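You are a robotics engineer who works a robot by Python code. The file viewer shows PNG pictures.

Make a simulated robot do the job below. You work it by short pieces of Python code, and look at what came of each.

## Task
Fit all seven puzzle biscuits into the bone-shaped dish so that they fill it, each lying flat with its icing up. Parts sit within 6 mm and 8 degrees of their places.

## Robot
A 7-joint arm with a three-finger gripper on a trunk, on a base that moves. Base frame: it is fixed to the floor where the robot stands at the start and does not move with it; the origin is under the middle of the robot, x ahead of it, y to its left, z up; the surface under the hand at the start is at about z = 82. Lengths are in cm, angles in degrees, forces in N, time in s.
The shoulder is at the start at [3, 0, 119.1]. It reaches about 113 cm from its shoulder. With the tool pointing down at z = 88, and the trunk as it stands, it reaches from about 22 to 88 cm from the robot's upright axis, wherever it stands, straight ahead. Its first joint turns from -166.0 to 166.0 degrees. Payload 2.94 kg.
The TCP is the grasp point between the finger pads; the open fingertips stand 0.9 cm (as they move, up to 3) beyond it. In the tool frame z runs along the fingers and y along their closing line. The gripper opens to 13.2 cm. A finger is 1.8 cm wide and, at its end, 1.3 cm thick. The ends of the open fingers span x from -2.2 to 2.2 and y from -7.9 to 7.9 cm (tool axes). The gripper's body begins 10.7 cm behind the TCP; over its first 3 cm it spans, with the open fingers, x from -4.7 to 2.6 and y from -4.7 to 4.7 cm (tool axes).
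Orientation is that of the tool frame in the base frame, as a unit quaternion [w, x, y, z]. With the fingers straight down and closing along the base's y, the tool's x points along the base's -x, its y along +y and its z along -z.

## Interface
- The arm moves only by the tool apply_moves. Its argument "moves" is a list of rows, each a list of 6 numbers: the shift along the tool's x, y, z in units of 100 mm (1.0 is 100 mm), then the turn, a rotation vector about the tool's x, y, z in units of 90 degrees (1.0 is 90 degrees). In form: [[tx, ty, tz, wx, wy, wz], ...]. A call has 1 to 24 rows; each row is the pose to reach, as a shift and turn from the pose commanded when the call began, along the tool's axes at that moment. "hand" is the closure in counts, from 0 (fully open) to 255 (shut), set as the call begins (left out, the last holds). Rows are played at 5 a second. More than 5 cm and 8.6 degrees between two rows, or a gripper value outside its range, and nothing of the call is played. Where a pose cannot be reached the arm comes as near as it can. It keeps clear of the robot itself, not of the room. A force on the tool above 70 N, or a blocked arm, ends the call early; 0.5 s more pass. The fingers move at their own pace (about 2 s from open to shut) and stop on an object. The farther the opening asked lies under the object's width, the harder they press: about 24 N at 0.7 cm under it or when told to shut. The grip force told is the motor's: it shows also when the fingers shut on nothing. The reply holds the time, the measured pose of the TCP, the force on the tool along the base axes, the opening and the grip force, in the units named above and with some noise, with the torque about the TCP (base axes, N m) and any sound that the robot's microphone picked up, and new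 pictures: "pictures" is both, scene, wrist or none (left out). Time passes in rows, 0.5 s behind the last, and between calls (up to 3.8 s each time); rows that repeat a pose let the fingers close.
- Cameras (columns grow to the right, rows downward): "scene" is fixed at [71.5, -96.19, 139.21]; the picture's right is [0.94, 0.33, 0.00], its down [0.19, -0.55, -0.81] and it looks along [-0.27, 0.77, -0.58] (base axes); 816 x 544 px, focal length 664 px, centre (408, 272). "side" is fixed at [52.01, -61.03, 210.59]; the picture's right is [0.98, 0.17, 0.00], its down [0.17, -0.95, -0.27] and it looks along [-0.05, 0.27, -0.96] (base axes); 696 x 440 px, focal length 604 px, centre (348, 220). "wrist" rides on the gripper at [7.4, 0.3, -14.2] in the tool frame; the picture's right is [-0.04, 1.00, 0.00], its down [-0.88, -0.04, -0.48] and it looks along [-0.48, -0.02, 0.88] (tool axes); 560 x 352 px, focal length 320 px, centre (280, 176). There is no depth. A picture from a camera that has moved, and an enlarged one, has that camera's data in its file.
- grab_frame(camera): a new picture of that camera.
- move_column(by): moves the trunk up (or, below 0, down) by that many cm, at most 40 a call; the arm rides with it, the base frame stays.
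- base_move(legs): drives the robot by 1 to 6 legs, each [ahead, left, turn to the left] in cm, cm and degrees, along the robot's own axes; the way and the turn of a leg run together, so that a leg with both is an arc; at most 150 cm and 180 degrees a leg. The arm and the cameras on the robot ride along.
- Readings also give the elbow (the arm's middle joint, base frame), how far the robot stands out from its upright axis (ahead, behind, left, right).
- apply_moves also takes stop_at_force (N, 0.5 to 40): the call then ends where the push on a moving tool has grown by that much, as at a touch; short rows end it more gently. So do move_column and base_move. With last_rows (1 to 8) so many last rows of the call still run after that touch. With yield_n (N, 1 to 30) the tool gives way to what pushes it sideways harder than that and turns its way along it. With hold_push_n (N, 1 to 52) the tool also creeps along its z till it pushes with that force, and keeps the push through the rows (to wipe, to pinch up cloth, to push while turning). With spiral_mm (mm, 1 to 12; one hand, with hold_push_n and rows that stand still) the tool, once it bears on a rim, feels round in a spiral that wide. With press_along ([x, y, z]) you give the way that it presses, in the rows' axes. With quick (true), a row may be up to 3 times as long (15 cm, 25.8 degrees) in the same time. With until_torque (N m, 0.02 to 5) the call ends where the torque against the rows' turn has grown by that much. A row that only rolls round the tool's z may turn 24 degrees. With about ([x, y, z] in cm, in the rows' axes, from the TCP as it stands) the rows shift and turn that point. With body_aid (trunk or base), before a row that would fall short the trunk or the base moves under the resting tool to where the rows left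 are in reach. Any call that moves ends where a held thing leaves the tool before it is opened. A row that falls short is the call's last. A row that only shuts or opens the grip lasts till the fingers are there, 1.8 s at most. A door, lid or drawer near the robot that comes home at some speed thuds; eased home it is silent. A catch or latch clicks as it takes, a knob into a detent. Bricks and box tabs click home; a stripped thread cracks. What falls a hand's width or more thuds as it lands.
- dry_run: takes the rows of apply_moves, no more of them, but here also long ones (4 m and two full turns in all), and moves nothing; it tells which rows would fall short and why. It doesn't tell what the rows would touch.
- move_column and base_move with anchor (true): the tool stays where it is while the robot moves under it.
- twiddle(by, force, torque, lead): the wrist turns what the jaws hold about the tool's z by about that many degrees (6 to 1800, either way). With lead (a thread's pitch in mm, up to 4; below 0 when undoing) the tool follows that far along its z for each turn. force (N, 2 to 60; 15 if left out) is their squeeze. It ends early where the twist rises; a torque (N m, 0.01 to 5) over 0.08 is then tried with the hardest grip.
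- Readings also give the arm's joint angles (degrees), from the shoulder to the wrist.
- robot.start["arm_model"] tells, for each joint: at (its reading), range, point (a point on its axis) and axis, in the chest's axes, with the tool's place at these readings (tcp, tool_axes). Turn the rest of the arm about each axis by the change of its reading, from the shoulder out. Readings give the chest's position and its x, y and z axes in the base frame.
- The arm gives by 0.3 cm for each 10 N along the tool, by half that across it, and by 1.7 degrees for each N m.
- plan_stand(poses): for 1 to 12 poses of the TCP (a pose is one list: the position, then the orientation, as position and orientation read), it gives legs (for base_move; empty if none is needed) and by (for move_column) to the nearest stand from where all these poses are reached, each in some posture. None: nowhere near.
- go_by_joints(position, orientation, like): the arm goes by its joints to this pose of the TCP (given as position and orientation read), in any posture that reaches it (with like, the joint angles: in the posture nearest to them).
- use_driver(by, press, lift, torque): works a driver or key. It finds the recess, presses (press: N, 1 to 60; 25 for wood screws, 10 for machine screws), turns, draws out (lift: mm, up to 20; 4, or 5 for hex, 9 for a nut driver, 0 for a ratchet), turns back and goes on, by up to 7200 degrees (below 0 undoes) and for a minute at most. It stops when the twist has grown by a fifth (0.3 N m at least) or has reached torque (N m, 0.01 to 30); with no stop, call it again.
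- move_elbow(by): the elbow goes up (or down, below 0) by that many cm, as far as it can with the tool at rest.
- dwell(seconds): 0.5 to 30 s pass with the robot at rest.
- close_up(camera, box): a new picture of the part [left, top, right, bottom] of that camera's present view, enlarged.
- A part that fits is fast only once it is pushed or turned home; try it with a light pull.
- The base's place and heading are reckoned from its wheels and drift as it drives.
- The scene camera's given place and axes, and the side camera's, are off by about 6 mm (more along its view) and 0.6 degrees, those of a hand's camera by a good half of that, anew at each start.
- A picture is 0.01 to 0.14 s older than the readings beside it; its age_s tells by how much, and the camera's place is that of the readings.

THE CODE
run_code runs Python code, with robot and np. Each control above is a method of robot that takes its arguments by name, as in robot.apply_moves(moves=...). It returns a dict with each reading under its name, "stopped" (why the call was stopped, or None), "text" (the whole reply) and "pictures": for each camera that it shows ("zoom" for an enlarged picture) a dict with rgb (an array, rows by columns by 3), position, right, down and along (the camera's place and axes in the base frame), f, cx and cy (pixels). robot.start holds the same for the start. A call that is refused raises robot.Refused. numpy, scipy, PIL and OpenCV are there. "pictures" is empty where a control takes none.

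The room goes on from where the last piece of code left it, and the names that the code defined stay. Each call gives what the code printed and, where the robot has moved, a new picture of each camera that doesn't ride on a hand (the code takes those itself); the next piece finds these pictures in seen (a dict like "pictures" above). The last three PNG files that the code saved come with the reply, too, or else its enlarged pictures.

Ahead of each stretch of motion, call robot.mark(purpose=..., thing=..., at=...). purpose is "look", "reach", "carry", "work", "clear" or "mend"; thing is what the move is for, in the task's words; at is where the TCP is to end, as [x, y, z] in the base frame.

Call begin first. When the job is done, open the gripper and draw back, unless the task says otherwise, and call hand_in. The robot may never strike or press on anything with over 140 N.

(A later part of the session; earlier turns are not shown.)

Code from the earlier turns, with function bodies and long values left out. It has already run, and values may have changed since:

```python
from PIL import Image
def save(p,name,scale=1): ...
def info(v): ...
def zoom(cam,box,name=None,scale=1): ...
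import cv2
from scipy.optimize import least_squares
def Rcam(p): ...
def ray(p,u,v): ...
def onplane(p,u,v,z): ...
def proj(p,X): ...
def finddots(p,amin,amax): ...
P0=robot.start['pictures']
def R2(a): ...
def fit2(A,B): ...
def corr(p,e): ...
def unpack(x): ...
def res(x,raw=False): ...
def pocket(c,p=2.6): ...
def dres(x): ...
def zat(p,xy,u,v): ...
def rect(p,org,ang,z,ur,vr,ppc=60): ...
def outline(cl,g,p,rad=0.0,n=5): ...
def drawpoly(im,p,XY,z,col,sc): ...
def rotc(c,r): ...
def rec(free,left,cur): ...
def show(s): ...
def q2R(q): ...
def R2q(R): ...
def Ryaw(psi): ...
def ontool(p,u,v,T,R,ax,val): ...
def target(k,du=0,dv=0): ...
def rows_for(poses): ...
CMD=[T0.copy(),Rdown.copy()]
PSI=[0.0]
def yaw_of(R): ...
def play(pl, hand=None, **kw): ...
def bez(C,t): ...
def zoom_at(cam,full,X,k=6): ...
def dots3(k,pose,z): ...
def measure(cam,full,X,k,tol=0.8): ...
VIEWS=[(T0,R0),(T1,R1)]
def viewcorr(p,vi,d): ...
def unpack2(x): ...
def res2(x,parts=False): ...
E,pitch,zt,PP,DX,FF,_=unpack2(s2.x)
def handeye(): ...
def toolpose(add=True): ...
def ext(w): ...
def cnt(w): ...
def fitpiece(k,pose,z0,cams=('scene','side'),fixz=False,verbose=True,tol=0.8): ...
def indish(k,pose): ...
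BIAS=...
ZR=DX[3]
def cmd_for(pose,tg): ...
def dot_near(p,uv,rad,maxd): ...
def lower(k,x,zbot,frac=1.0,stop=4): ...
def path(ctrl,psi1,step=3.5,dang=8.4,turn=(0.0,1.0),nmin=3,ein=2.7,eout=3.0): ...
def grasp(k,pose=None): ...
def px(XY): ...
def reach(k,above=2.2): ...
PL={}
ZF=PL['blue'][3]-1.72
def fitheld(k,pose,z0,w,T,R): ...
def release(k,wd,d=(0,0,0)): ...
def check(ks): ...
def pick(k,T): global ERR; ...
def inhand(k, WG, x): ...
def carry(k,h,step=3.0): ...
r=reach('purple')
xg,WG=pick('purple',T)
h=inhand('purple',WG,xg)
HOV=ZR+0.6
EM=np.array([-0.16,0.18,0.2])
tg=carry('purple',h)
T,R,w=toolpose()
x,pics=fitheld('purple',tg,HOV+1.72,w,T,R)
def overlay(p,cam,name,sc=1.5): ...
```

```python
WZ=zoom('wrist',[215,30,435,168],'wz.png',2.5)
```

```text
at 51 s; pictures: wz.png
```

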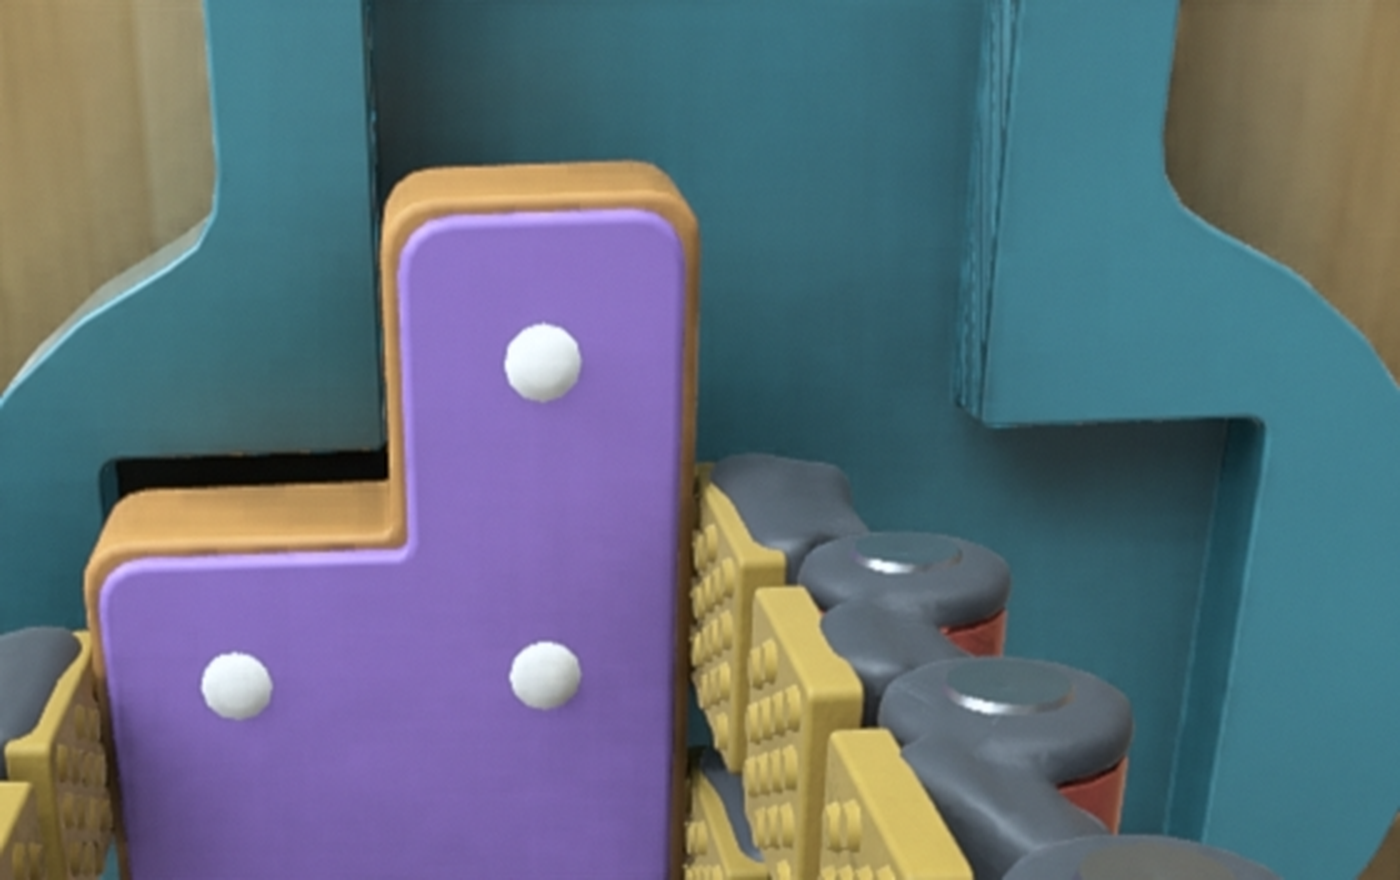

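```python
def fitheld(k,pose,z0,w,T,R,extra=()):
    x,pics,O=fitpiece(k,pose,z0,verbose=False)
    WO=[]
    z,o=measure('wrist',w,dots3(k,x[:3],x[3]),2.0); pics['wrist']=z
    WO+=[(None,corr(z,E['wrist']),i,u,v,0.3) for i,u,v,a,_ in o if a>0.92]
    for q,xq in PL.items():
        if q==k: continue
        X=dots3(q,xq[:3],xq[3]); uv=proj(corr(w,E['wrist']),X)
        vis=[i for i in range(len(X)) if 6<uv[i,0]<554 and 6<uv[i,1]<340]
        if not vis: continue
        z,o=measure('wrist',w,X[vis],2.0,0.45)
        WO+=[(X[vis[i]],corr(z,E['wrist']),i,u,v,0.3) for i,u,v,a,_ in o if a>0.92]
    Q=pocket(DX[4],pitch)@R2(DX[2]).T+DX[:2]
    WO+=[(np.r_[Q[i],DX[3]],corr(z,E['wrist']),i,u,v,1.0) for z,i,u,v in extra]
    VIEWS.append((T,R)); vi=len(VIEWS)-1
    def f(p):
        X=dots3(k,p[:3],p[3]); c=X.mean(0); X[:,2]+=np.radians(p[10])*(X[:,0]-c[0])+np.radians(p[11])*(X[:,1]-c[1])
        r=[(proj(c_,X[i])[0]-[u,v])/0.3 for c_,i,u,v,_ in O]
        r+=[(proj(viewcorr(c_,vi,p[4:10]),X[i] if Y is None else Y)[0]-[u,v])/s_ for Y,c_,i,u,v,s_ in WO]
        return np.concatenate(r+[p[4:7]/0.12,p[7:10]/0.22,p[10:12]/0.5,[(p[3]-z0)/0.12]])
    s=least_squares(f,np.r_[x,np.zeros(8)]); sd=np.sqrt(np.diag(np.linalg.inv(s.jac.T@s.jac)))
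    print(' fixed',[(o[4],o[1]) for o in O],'wrist held',sum(o[0] is None for o in WO),'ref',sum(o[0] is not None for o in WO),'rms',round(float(np.sqrt(np.mean(s.fun[:-9]**2)))*0.3,2))
    print(' ',s.x,'\n  sd',sd[:4],'true TCP err',T+s.x[4:7]-CMD[0]); print('  in dish',indish(k,s.x[:3]),'bottom over floor',round(s.x[3]-1.72-ZF,3))
    return s.x[:4],pics
x,pics=fitheld('purple',tg,HOV+1.72,w,T,R,[(WZ,4,98/2.5,459/2.5),(WZ,3,381/2.5,448/2.5),(WZ,8,985/2.5,425/2.5),(WZ,7,1268/2.5,416/2.5)])
assert abs(indish('purple',x[:3])[:2]).max()<0.2
r=lower('purple',x,ZF+0.22)
T,R,w=toolpose()
x,pics=fitheld('purple',tg,ZF+0.3+1.72,w,T,R)
overlay(pics['scene'],'scene','a.png',1.2); WZ=zoom('wrist',[215,30,435,168],'wz.png',2.5)
```

```text
fixed [('scene', 0), ('scene', 2), ('scene', 3)] wrist held 5 ref 4 rms 0.18
  [ 53.713 -54.337  65.95   85.723   0.007   0.073  -0.031   0.005   0.019   0.04   -0.226   0.207] 
  sd [0.006 0.011 0.087 0.013] true TCP err [-0.185  0.118  0.089]
  in dish [ 0.009 -0.05   0.134] bottom over floor 1.363
t 52.9 rows 7 stopped None pos [52.58, -52.2, 86.51] err [-0.195  0.219  0.096] yaw -24.13 cmd -24.28 tilt [-0.136 -0.088] F [-0.6, -0.3, -0.7] w 5.02 grip 14.7
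  cam-derived [ 52.515 -52.259  86.51 ] err [-0.26   0.16   0.096] yaw -24.11 tilt [-0.117 -0.122]
 fixed [('scene', 0), ('scene', 2), ('scene', 3)] wrist held 5 ref 0 rms 0.06
  [ 53.732 -54.195  65.943  84.639   0.048   0.049   0.046  -0.004  -0.005   0.022  -0.221   0.128] 
  sd [0.022 0.054 0.101 0.066] true TCP err [-0.212  0.209  0.142]
  in dish [-0.032  0.087  0.128] bottom over floor 0.279
at 53 s; pictures: scene, side, a.png, wz.png
```

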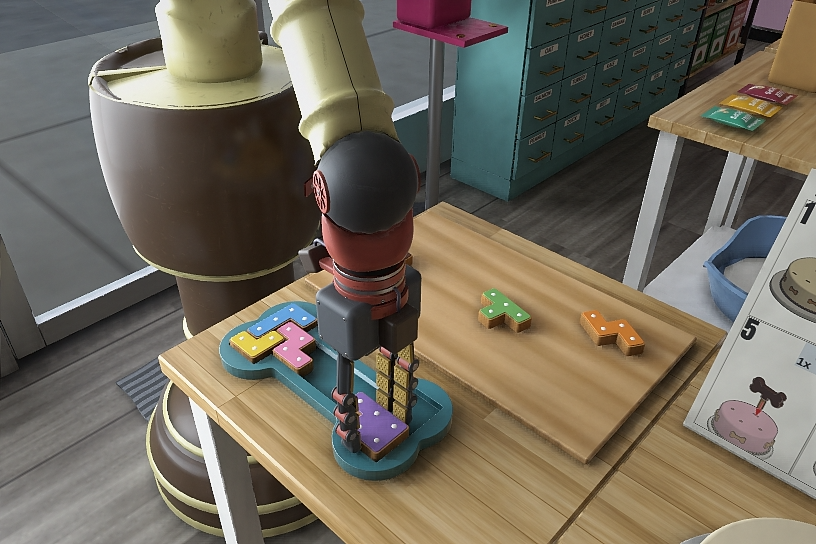

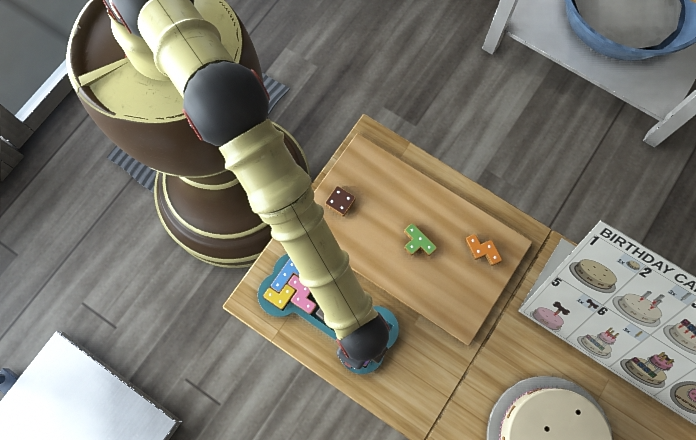

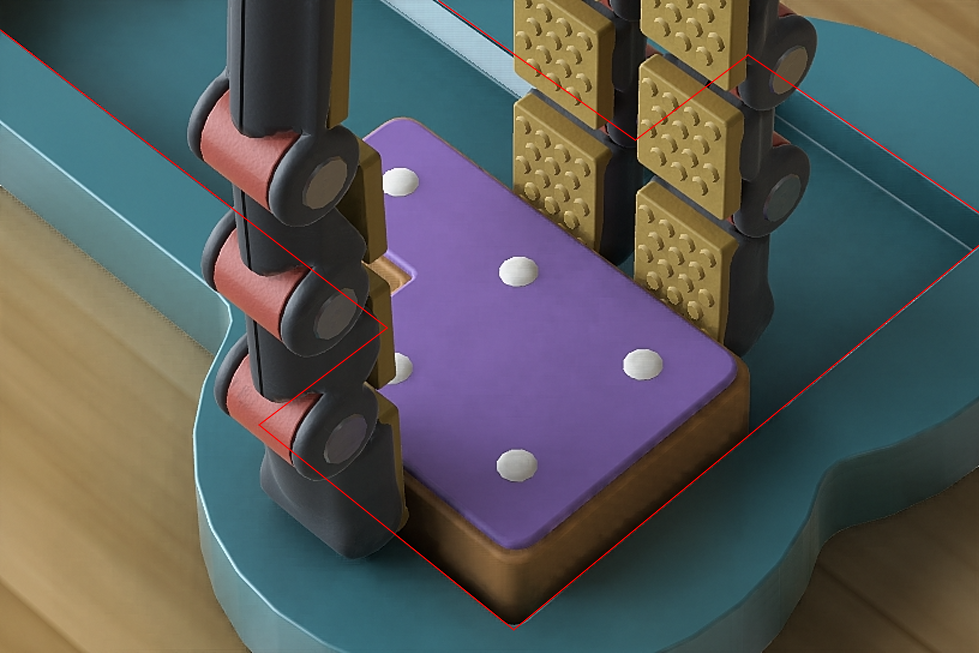

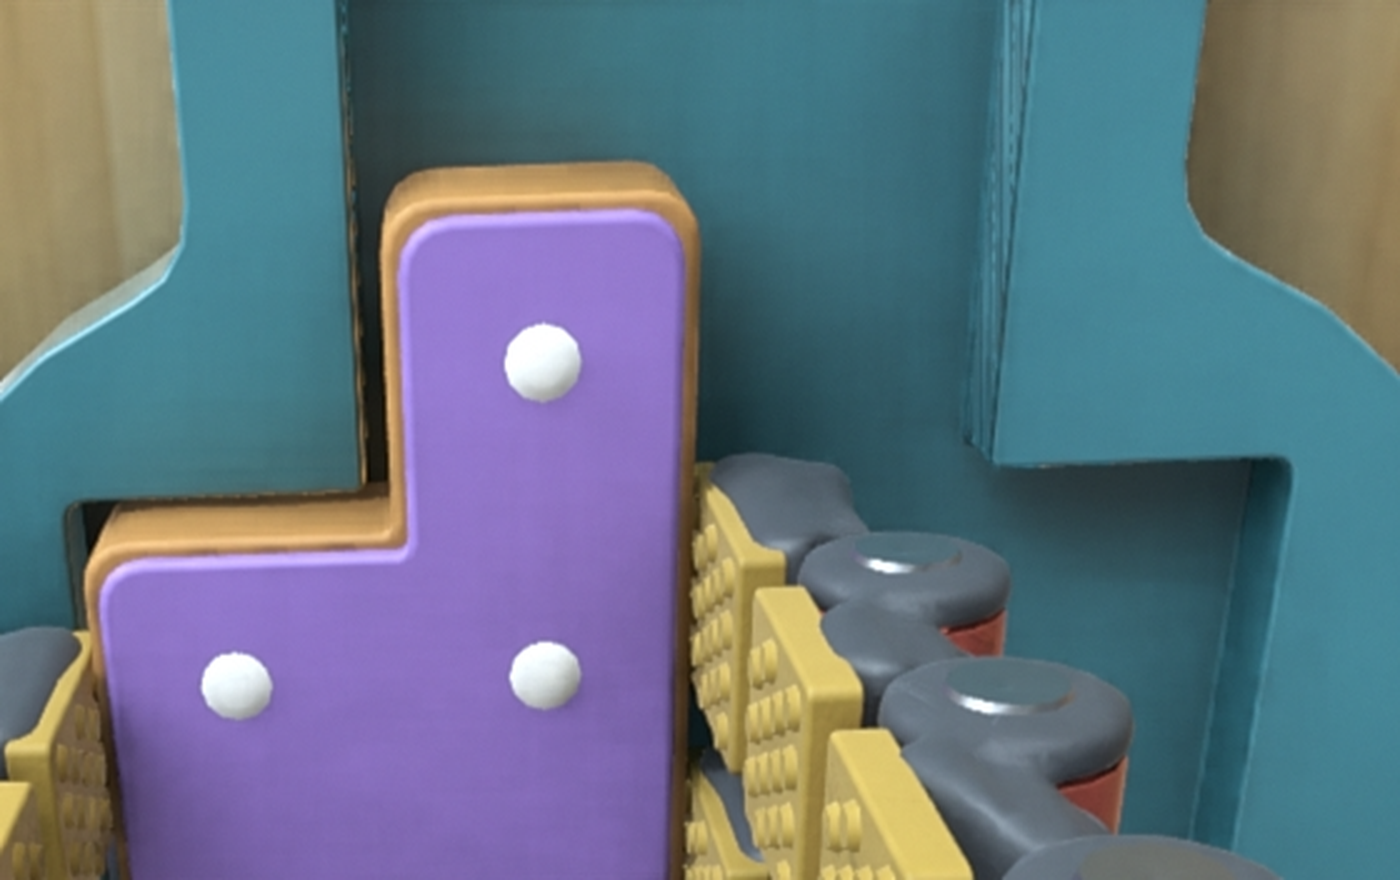

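```python
x,pics=fitheld('purple',tg,ZF+0.25+1.72,w,T,R,[(WZ,4,63/2.5,502/2.5),(WZ,3,361/2.5,490/2.5),(WZ,8,995/2.5,465/2.5),(WZ,7,1293/2.5,455/2.5)])
def snug(k,x,want,zbot):
    d=indish(k,x[:3]); dz=min(0,zbot-(x[3]-1.72-ZF))
    p=CMD[0]+np.r_[R2(DX[2])@(np.array(want)-d[:2]),dz]
    return play([((CMD[0]+p)/2,PSI[0]-d[2]/4),(p,PSI[0]-d[2]/2)],stop_at_force=4)
snug('purple',x,(0.1,-0.1),0.2)
T,R,w=toolpose()
x,pics=fitheld('purple',tg,ZF+0.2+1.72,w,T,R)
d=indish('purple',x[:3]); assert d[0]>-0.02 and d[1]<0.02
release('purple',5.9)
r=reach('brown')
T,R,w=toolpose()
pics=check(['blue','yellow','pink','purple'])
overlay(pics['scene'],'scene','c.png',1.2)
assert r['stopped'] is None and np.linalg.norm(T-CMD[0]-EM)<0.4 and abs(PL['purple'][3]-1.72-ZF)<0.05
xg,WG=pick('brown',T)
h=inhand('brown',WG,xg)
```

```text
fixed [('scene', 0), ('scene', 2), ('scene', 3)] wrist held 5 ref 4 rms 0.18
  [ 53.721 -54.17   65.912  84.607   0.03    0.073   0.04    0.141   0.018  -0.026  -0.156   0.181] 
  sd [0.005 0.009 0.087 0.012] true TCP err [-0.23   0.233  0.136]
  in dish [-0.052  0.107  0.096] bottom over floor 0.247
t 54.0 rows 2 stopped stopped in row 2: the force on the tool changed by as much as was asked; the commanded pose now lies on the row's line, as far along as the tool got pos [52.63, -52.38, 86.45] err [-0.199  0.29   0.084] yaw -24.13 cmd -24.33 tilt [-0.024 -0.112] F [0.7, 1.1, 0.8] w 5.02 grip 14.2
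time: 54.0
position: [52.63, -52.38, 86.45]
orientation: [0.0, 0.209, 0.978, -0.001]
force: [0.7, 1.1, 0.8]
ft_torque: [-0.06, -0.03, 0.03]
width: 5.02
finger_force: 14.2
joint angles: [46.6, 45.4, 24.3, 62.8, -0.1, 47.2, -22.4]
elbow: [29.6, -27.66, 138.62]
joints allow a turn about the tool's z of: [190.0, -150.0]
trunk travel left (down, up): [-25.5, 28.5]
robot x, y, heading: [-0.0, -0.09, 0.1]
stands out: [59.3, 27.0, 27.0, 59.0]
chest position: [0.55, -0.28, 119.08]
chest axes: [[1.0, 0.0, -0.0047], [0.0, 1.0, 0.0034], [0.0047, -0.0034, 1.0]]
stopped in row 2: the force on the tool changed by as much as was asked; the commanded pose now lies on the row's line, as far along as the tool got
  cam-derived [ 52.649 -52.421  86.529] err [-0.18   0.249  0.162] yaw -24.04 tilt [-0.074 -0.089]
 fixed [('scene', 0), ('scene', 2), ('scene', 3)] wrist held 5 ref 0 rms 0.06
  [ 53.798 -54.367  65.958  84.6    -0.025   0.039  -0.007   0.007   0.024  -0.029  -0.14    0.146] 
  sd [0.022 0.054 0.101 0.066] true TCP err [-0.205  0.288  0.155]
  in dish [ 0.098 -0.044  0.143] bottom over floor 0.241
t 54.8 rows 1 stopped None pos [52.65, -52.39, 86.4] err [-0.179  0.28   0.034] yaw -24.13 cmd -24.33 tilt [-0.136 -0.088] F [0.1, -0.2, 0.8] w 5.87 grip 0.1
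t 58.6 rows 16 stopped None pos [43.28, -21.64, 88.66] err [0.086 0.292 0.065] yaw -113.16 cmd -113.35 tilt [-0.126  0.191] F [-0.5, 0.1, -0.9] w 7.17 grip 0.0
  cam-derived [ 43.093 -21.568  88.661] err [-0.101  0.364  0.066] yaw -113.25 tilt [0.    0.265]
blue 8 in dish [-0.14  -0.061  0.402] over floor -0.0
yellow 6 in dish [-0.17  -0.035  0.006] over floor -0.005
pink 8 in dish [ 0.006 -0.122  0.026] over floor -0.0
purple 10 in dish [ 0.061 -0.001  0.295] over floor 0.0
t 59.8 rows 5 stopped None pos [42.89, -21.7, 86.61] err [-0.228  0.306  0.148] yaw -113.16 cmd -113.35 tilt [-0.126  0.191] F [-0.7, -0.6, -0.6] w 7.17 grip 0.1
t 61.4 rows 1 stopped None pos [42.89, -21.71, 86.6] err [-0.228  0.296  0.138] yaw -113.16 cmd -113.35 tilt [-0.063  0.096] F [-0.6, -0.9, -0.7] w 5.04 grip 13.9
  cam-derived [ 42.943 -21.608  86.617] err [-0.175  0.398  0.155] yaw -113.15 tilt [-0.157  0.105]
  scene [(0, 0.91, 0.2), (2, 0.9, 0.21), (3, 0.93, 0.2)]
  side [(2, 1.09, 0.22), (3, 1.03, 0.21)]
  brown [ 42.132 -20.002 -23.22   84.671] sd [0.007 0.006 0.135 0.003] n 5 rms px 0.42
[[  0.    230.866 131.004   1.12    0.06 ]
 [  1.    329.063 127.48    1.15    0.07 ]
 [  2.    329.806 215.049   1.17    0.06 ]]
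TCP in biscuit frame [ 1.374 -1.214] wanted [np.float64(1.2983164608081832), np.float64(-1.2983164608081832)] moved [-0.224  0.044  0.125]
 in hand [-1.228 -1.336 89.963 -1.914] rms 0.05 TCP in biscuit frame [ 1.337 -1.227]
at 61 s; pictures: scene, side, c.png, a.png, w.png
```

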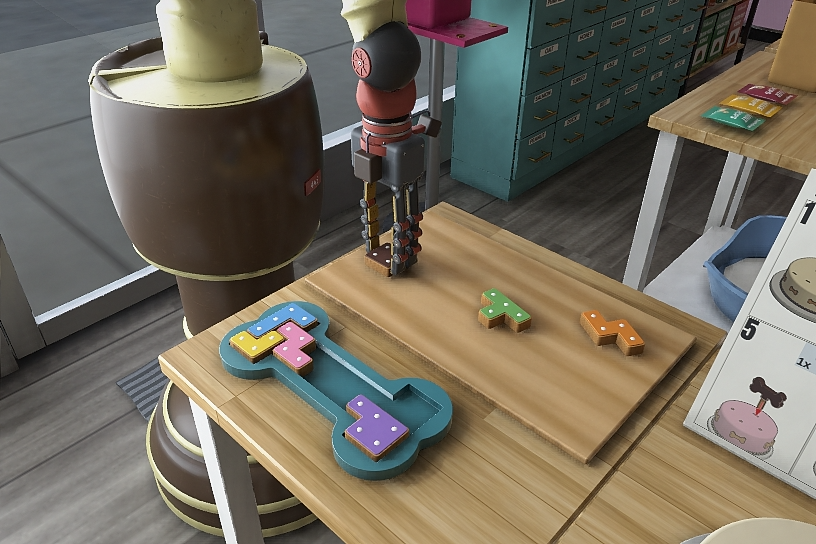

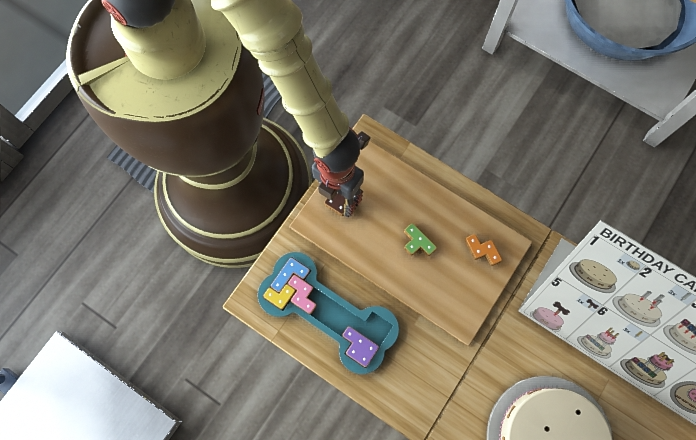

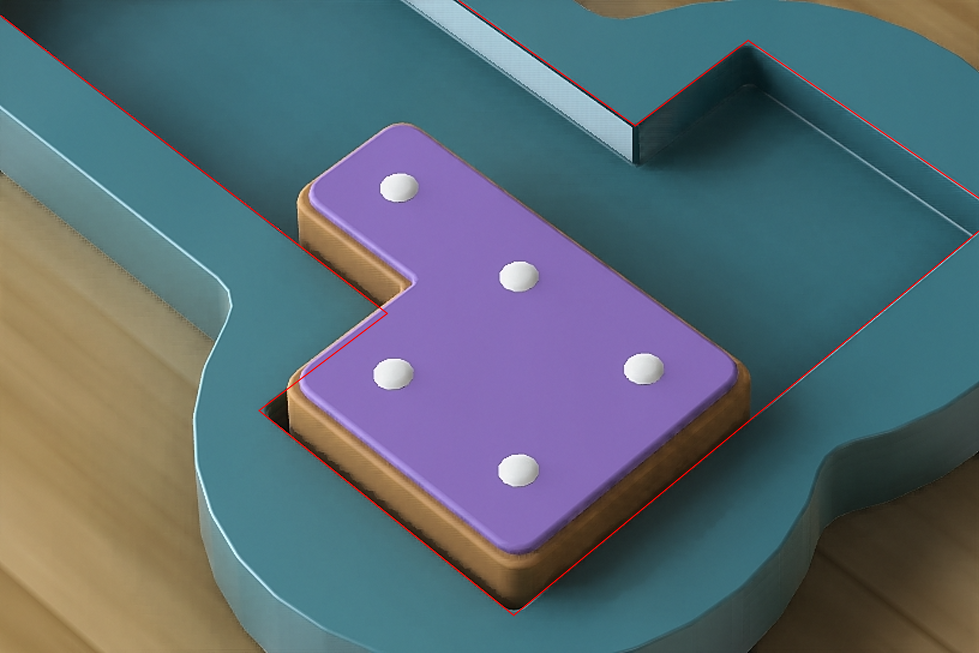

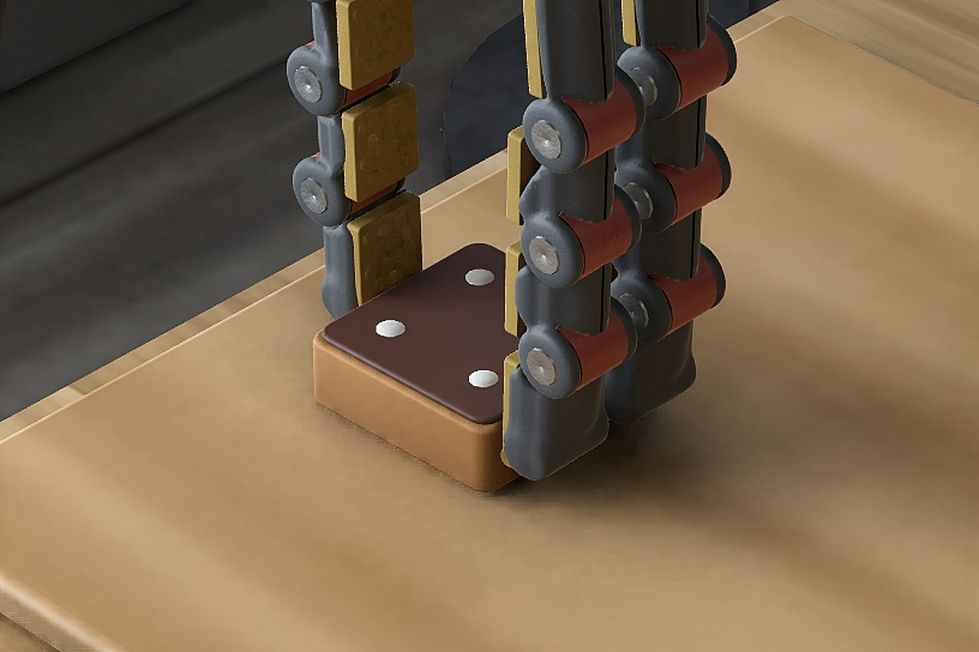

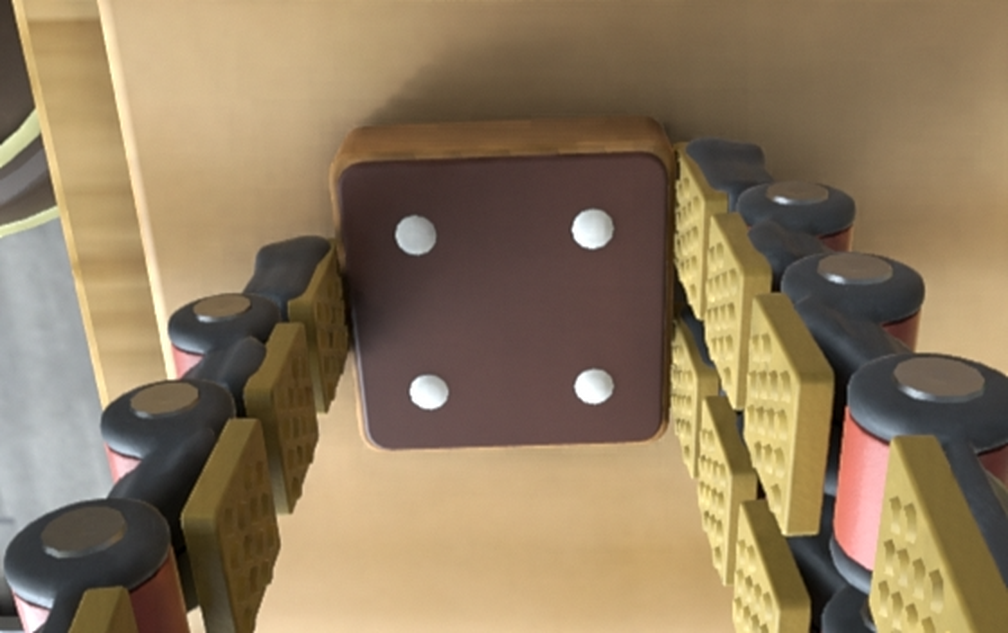

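```python
EM=np.array([-0.19,0.28,0.14]); ERR=EM.copy()
BIAS['brown']=(0.03,0.005); HOV=ZF+1.72+0.4
tg=carry('brown',h)
T,R,w=toolpose()
x,pics=fitheld('brown',tg,HOV+1.72,w,T,R)
overlay(pics['scene'],'scene','a.png',1.2); save(w,'w.png',1.6)
```

```text
[ 55.479 -48.075  88.275] -114.14708746103246
t 64.8 rows 15 stopped None pos [55.39, -47.87, 88.46] err [-0.089  0.205  0.185] yaw -114.24 cmd -114.15 tilt [-0.13  -0.221] F [-0.2, 0.0, -0.3] w 5.04 grip 13.8
  cam-derived [ 55.366 -47.884  88.417] err [-0.113  0.191  0.142] yaw -114.04 tilt [-0.099 -0.164]
 fixed [('scene', 0), ('scene', 2), ('scene', 3)] wrist held 4 ref 4 rms 0.08
  [ 54.575 -46.163 -24.287  86.516  -0.069   0.066   0.032  -0.022  -0.029  -0.246  -0.05   -0.371] 
  sd [0.007 0.013 0.089 0.015] true TCP err [-0.182  0.257  0.174]
  in dish [ 0.044 -0.028 -0.102] bottom over floor 2.157
at 65 s; pictures: scene, side, a.png, w.png
```

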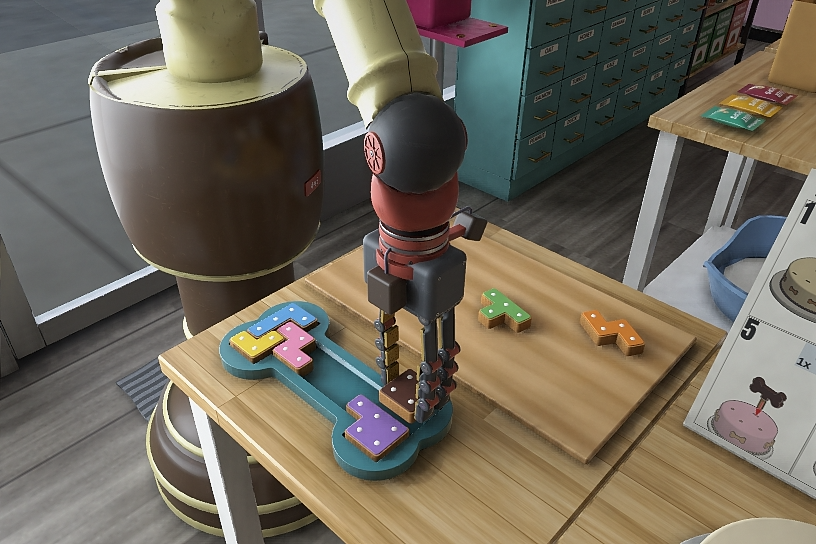

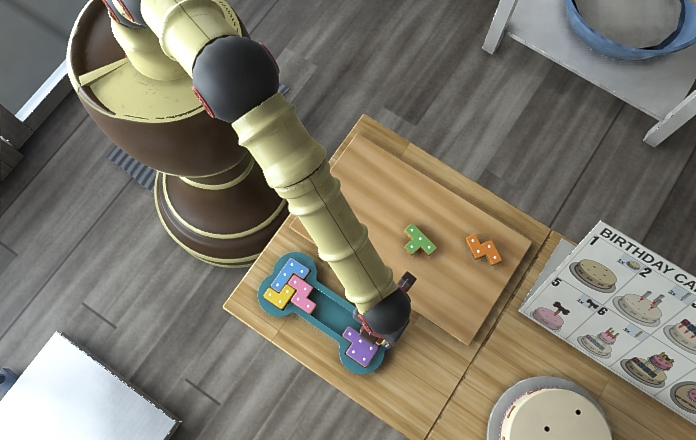

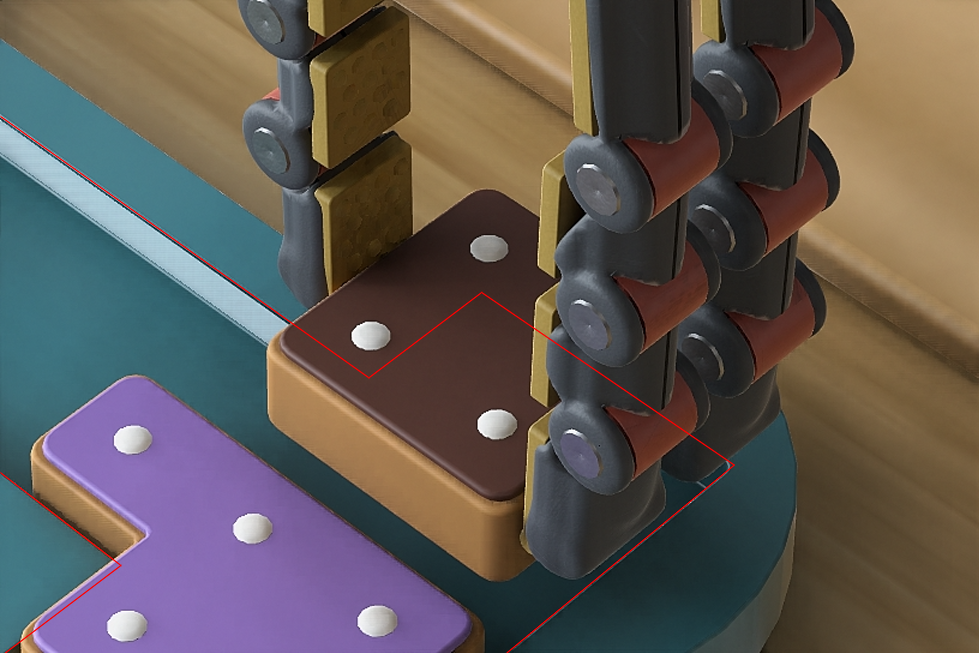

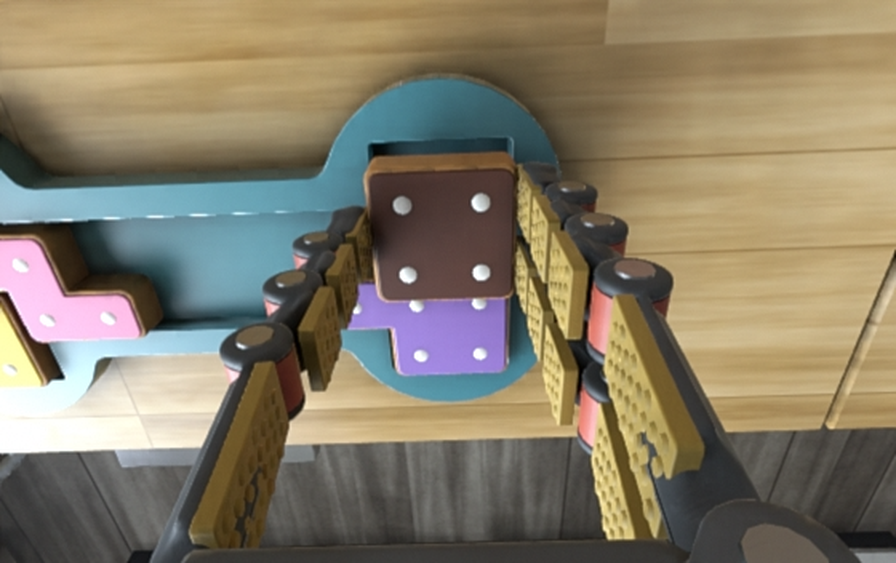

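```python
BIAS['brown']=(0.045,-0.01)
r=lower('brown',x,ZF+0.22,stop=5)
T,R,w=toolpose()
x,pics=fitheld('brown',tg,T[2]+h[3],w,T,R)
overlay(pics['scene'],'scene','a.png',1.2); save(pics['wrist'],'w.png',1.6)
```

```text
t 67.2 rows 10 stopped None pos [55.41, -47.73, 86.57] err [-0.077  0.329  0.232] yaw -114.24 cmd -114.04 tilt [-0.096 -0.062] F [-1.3, -0.2, 2.3] w 5.04 grip 14.1
  cam-derived [ 55.357 -47.879  86.52 ] err [-0.13   0.179  0.182] yaw -114.16 tilt [-0.052 -0.113]
 fixed [('scene', 0), ('scene', 2), ('scene', 3)] wrist held 4 ref 4 rms 0.06
  [ 54.565 -46.132 -24.275  84.591  -0.067   0.095   0.003  -0.007   0.043  -0.117  -0.027  -0.368] 
  sd [0.006 0.008 0.094 0.01 ] true TCP err [-0.197  0.274  0.185]
  in dish [ 0.023 -0.004 -0.09 ] bottom over floor 0.231
at 67 s; pictures: scene, side, a.png, w.png
```

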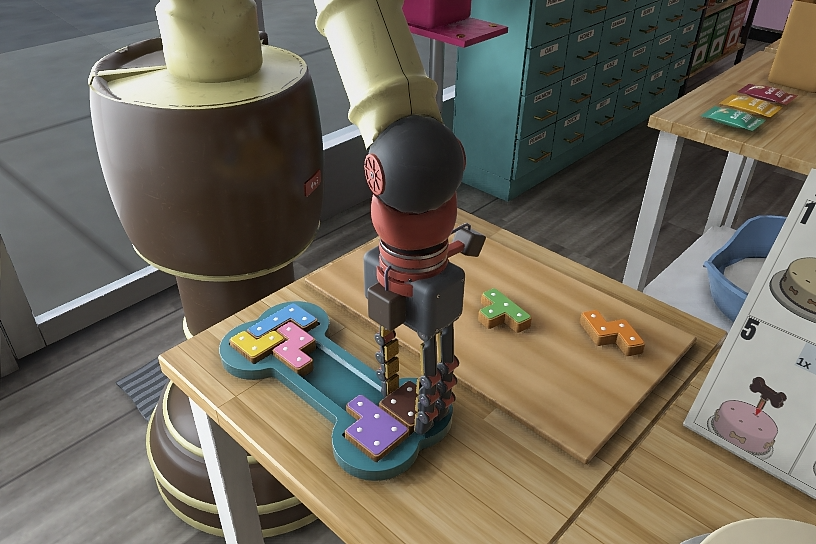

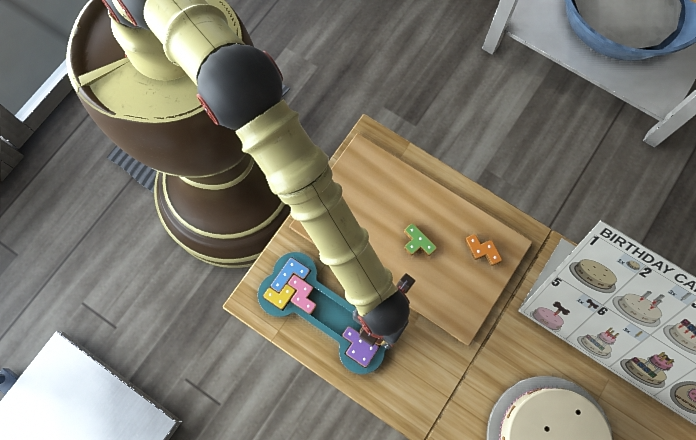

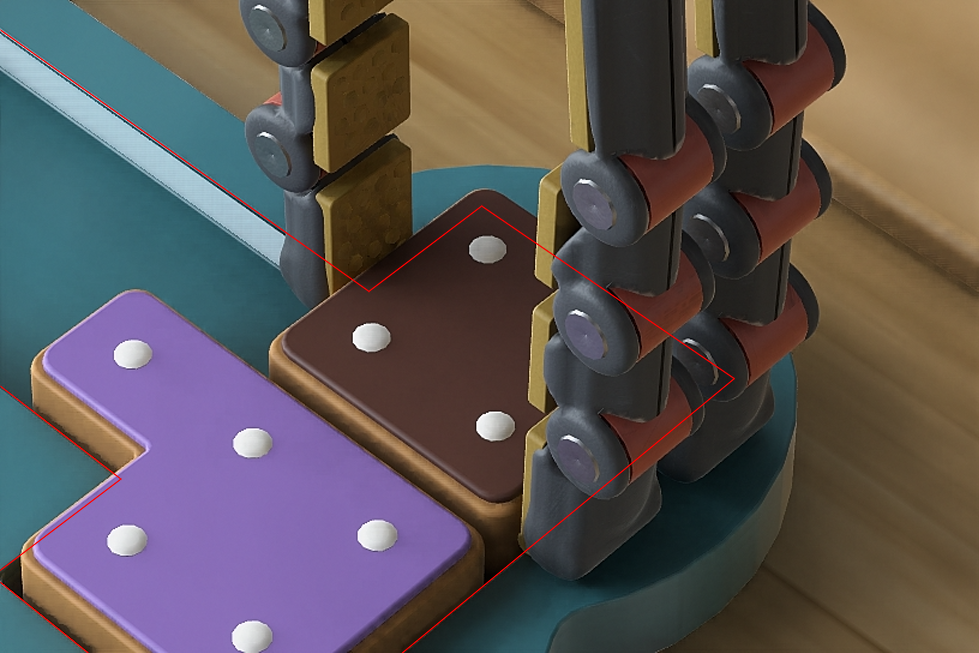

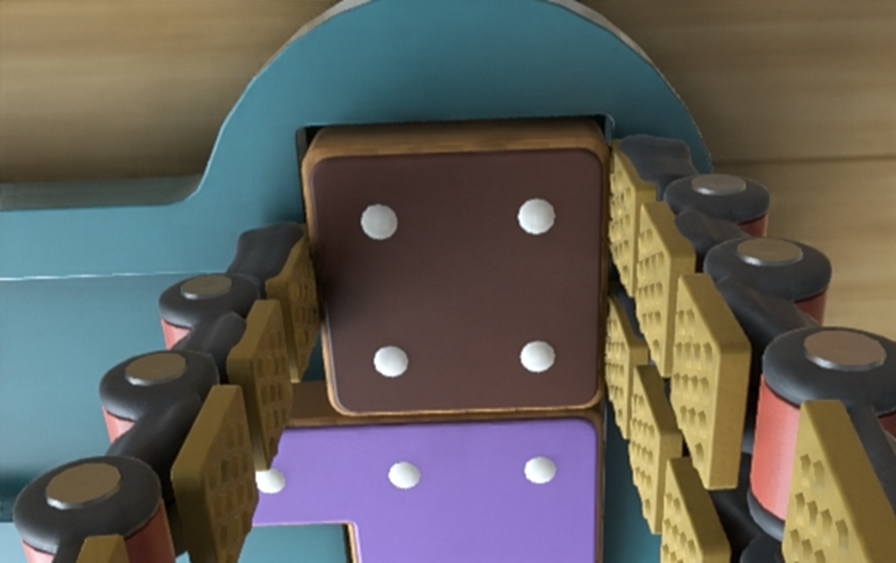

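```python
cs,cd=corr(P0['scene'],E['scene']),corr(P0['side'],E['side'])
def tri(a,b):
    A=np.zeros((3,3));B=np.zeros(3)
    for p,uv in((cs,a),(cd,b)):
        d=ray(p,*uv);M=np.eye(3)-np.outer(d,d);A+=M;B+=M@p['position']
    return np.linalg.solve(A,B)
c0=tri((684,424),(520,311))
n=np.cross(ray(cs,684,424),ray(cs,813,170)); d=ray(cd,600,221); c1=cd['position']+d*((cs['position']-cd['position'])@n)/(d@n)
g,a=grasp('orange'); dist=min(np.linalg.norm((c0+t*(c1-c0))[:2]-g[:2]) for t in np.linspace(0,1,30)); print(c0,c1,g,dist)
assert dist>10
release('brown',5.9)
r=reach('orange')
T,R,w=toolpose()
pics=check(['blue','yellow','pink','purple','brown'])
overlay(pics['scene'],'scene','c.png',1.2)
assert r['stopped'] is None and np.linalg.norm(T-CMD[0]-EM)<0.45 and abs(PL['brown'][3]-1.72-ZF)<0.05
xg,WG=pick('orange',T)
h=inhand('orange',WG,xg)
```

```text
[ 84.469 -38.81   82.384] [ 90.562 -24.939 107.681] [ 75.288 -27.487  86.595] 12.96017923973118
t 68.4 rows 1 stopped None pos [55.42, -47.69, 86.55] err [-0.067  0.369  0.212] yaw -114.18 cmd -114.04 tilt [-0.159  0.034] F [0.0, -1.1, -0.9] w 5.87 grip 0.1
t 71.7 rows 14 stopped None pos [75.4, -27.54, 88.99] err [-0.078  0.227  0.335] yaw -56.1 cmd -55.92 tilt [-0.108 -0.202] F [-0.5, -0.1, -0.4] w 7.2 grip 0.0
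  cam-derived [ 75.356 -27.586  88.835] err [-0.122  0.182  0.18 ] yaw -56.02 tilt [-0.161 -0.234]
blue 8 in dish [-0.14  -0.062  0.399] over floor 0.0
yellow 6 in dish [-0.17  -0.035  0.002] over floor -0.005
pink 8 in dish [ 0.007 -0.122  0.028] over floor -0.001
purple 10 in dish [ 0.061 -0.001  0.296] over floor 0.0
brown 8 in dish [ 0.115 -0.002 -0.225] over floor 0.001
t 72.9 rows 5 stopped None pos [75.32, -27.47, 86.42] err [-0.113  0.26   0.024] yaw -56.1 cmd -55.92 tilt [ 0.047 -0.155] F [0.8, 0.6, -0.8] w 7.2 grip 0.1
t 74.6 rows 1 stopped None pos [75.41, -27.51, 86.45] err [-0.023  0.22   0.054] yaw -56.1 cmd -55.92 tilt [-0.256  0.007] F [0.0, -1.4, -0.6] w 5.02 grip 13.9
  cam-derived [ 75.423 -27.632  86.539] err [-0.01   0.098  0.143] yaw -56.13 tilt [-0.204 -0.045]
  scene [(1, 0.92, 0.04), (2, 0.88, 0.05), (3, 0.91, 0.05)]
  side [(0, 1.06, 0.05), (3, 1.06, 0.08)]
  orange [ 72.631 -25.957 -56.149  84.668] sd [0.005 0.008 0.109 0.003] n 5 rms px 0.22
[[  0.    226.981  88.326   1.08    0.16 ]
 [  1.    235.385 183.604   1.09    0.15 ]
 [  2.    331.501 180.506   1.09    0.16 ]
 [  3.    332.054 263.98    1.06    0.16 ]]
TCP in biscuit frame [2.892 1.414] wanted [np.float64(2.7766329216163665), np.float64(1.2983164608081832)] moved [-0.025 -0.042 -0.232]
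 in hand [-2.815 -1.345 -0.027 -1.787] rms 0.14 TCP in biscuit frame [2.814 1.346]
at 75 s; pictures: scene, side, c.png, a.png, w.png
```

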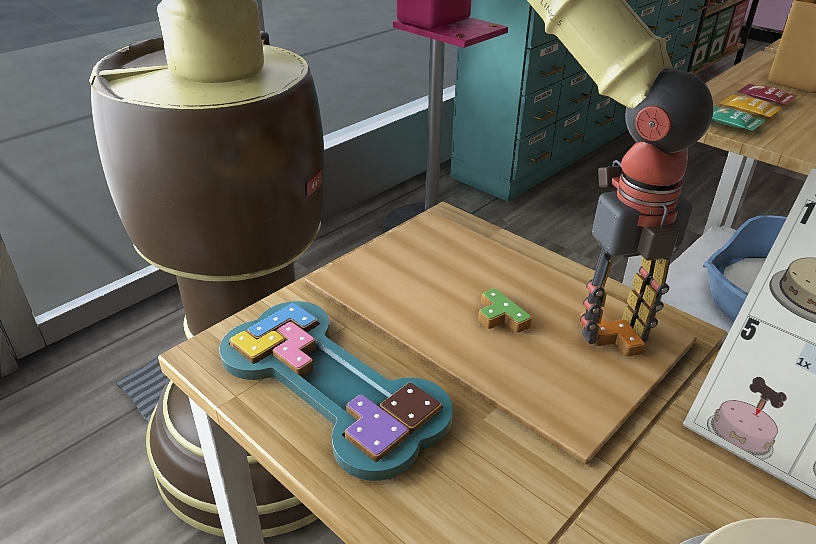

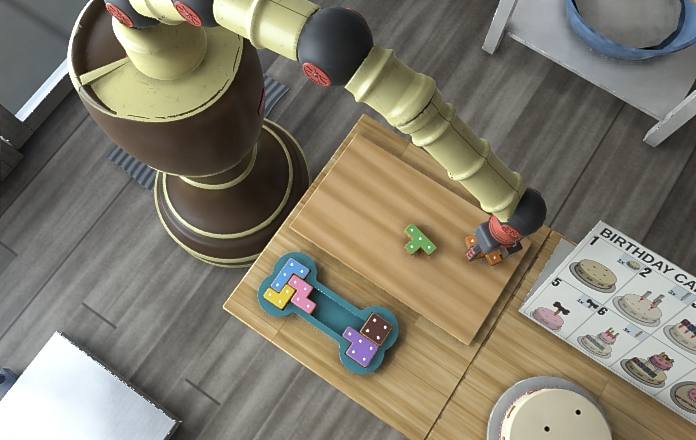

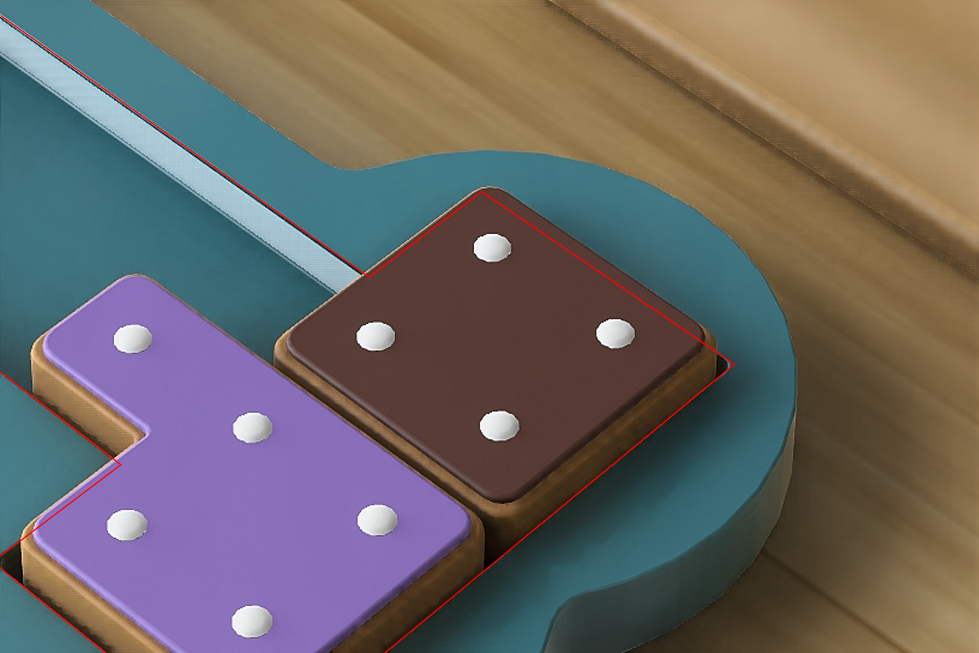

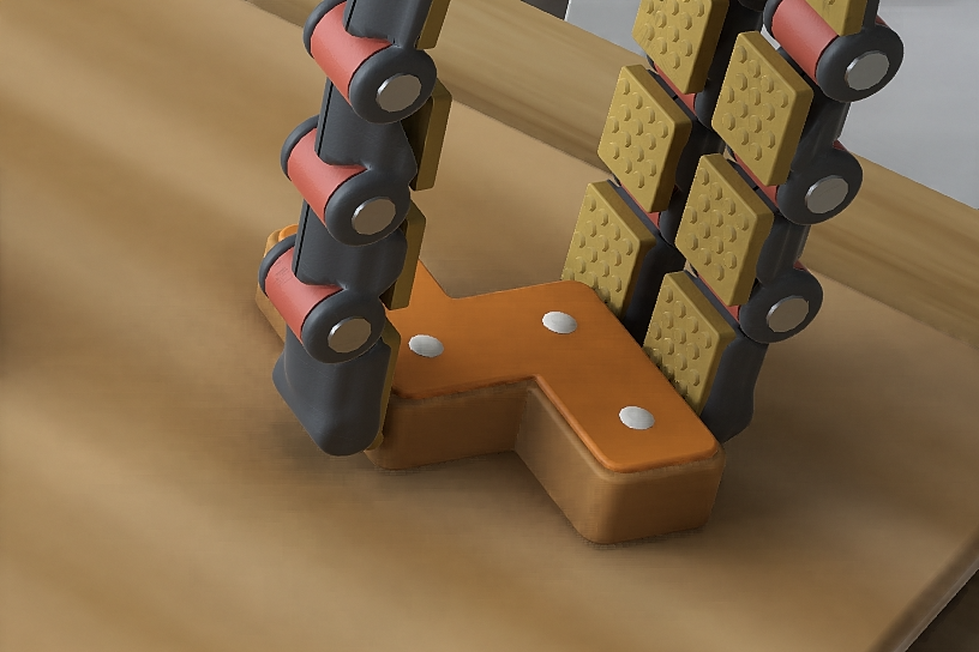

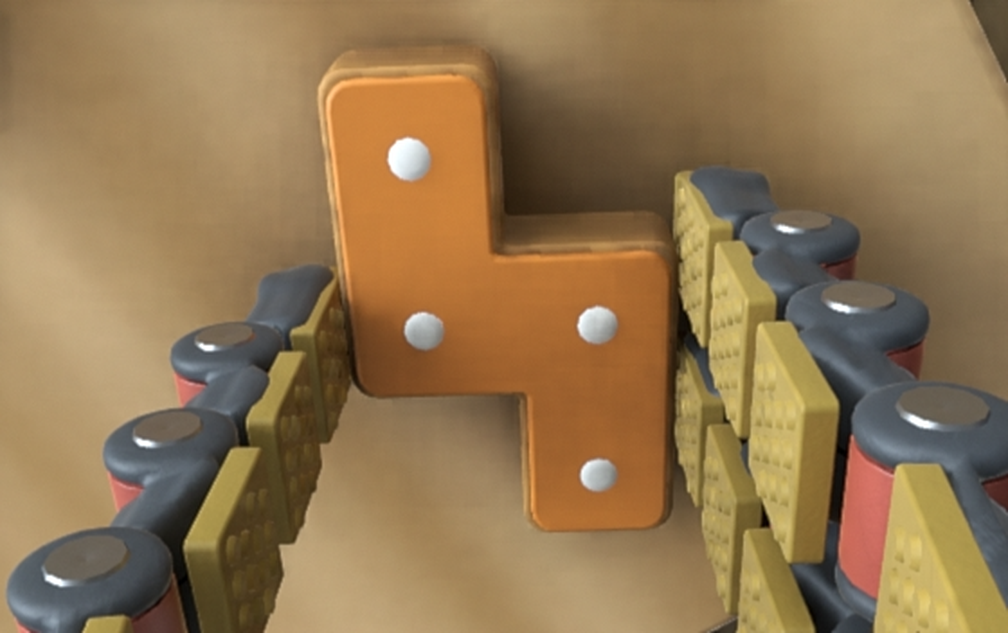

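```python
BIAS['orange']=(0.08,-0.01)
tg=carry('orange',h)
T,R,w=toolpose()
x,pics=fitheld('orange',tg,HOV+1.72,w,T,R)
overlay(pics['scene'],'scene','a.png',1.2); save(w,'w.png',1.6)
```

```text
[ 48.687 -47.913  88.209] -24.156894299042904
t 78.5 rows 17 stopped None pos [48.57, -47.55, 88.37] err [-0.117  0.363  0.161] yaw -24.13 cmd -24.16 tilt [0. 0.] F [0.2, 1.1, -0.7] w 5.02 grip 13.6
  cam-derived [ 48.501 -47.595  88.315] err [-0.186  0.318  0.107] yaw -24.08 tilt [-0.176 -0.12 ]
 fixed [('scene', 1), ('scene', 2), ('scene', 3)] wrist held 4 ref 4 rms 0.07
  [ 45.346 -47.64  -24.082  86.646  -0.028   0.032   0.107   0.009  -0.121  -0.013  -0.109   0.015] 
  sd [0.006 0.016 0.109 0.015] true TCP err [-0.214  0.35   0.214]
  in dish [0.021 0.043 0.102] bottom over floor 2.286
at 78 s; pictures: scene, side, a.png, w.png
```

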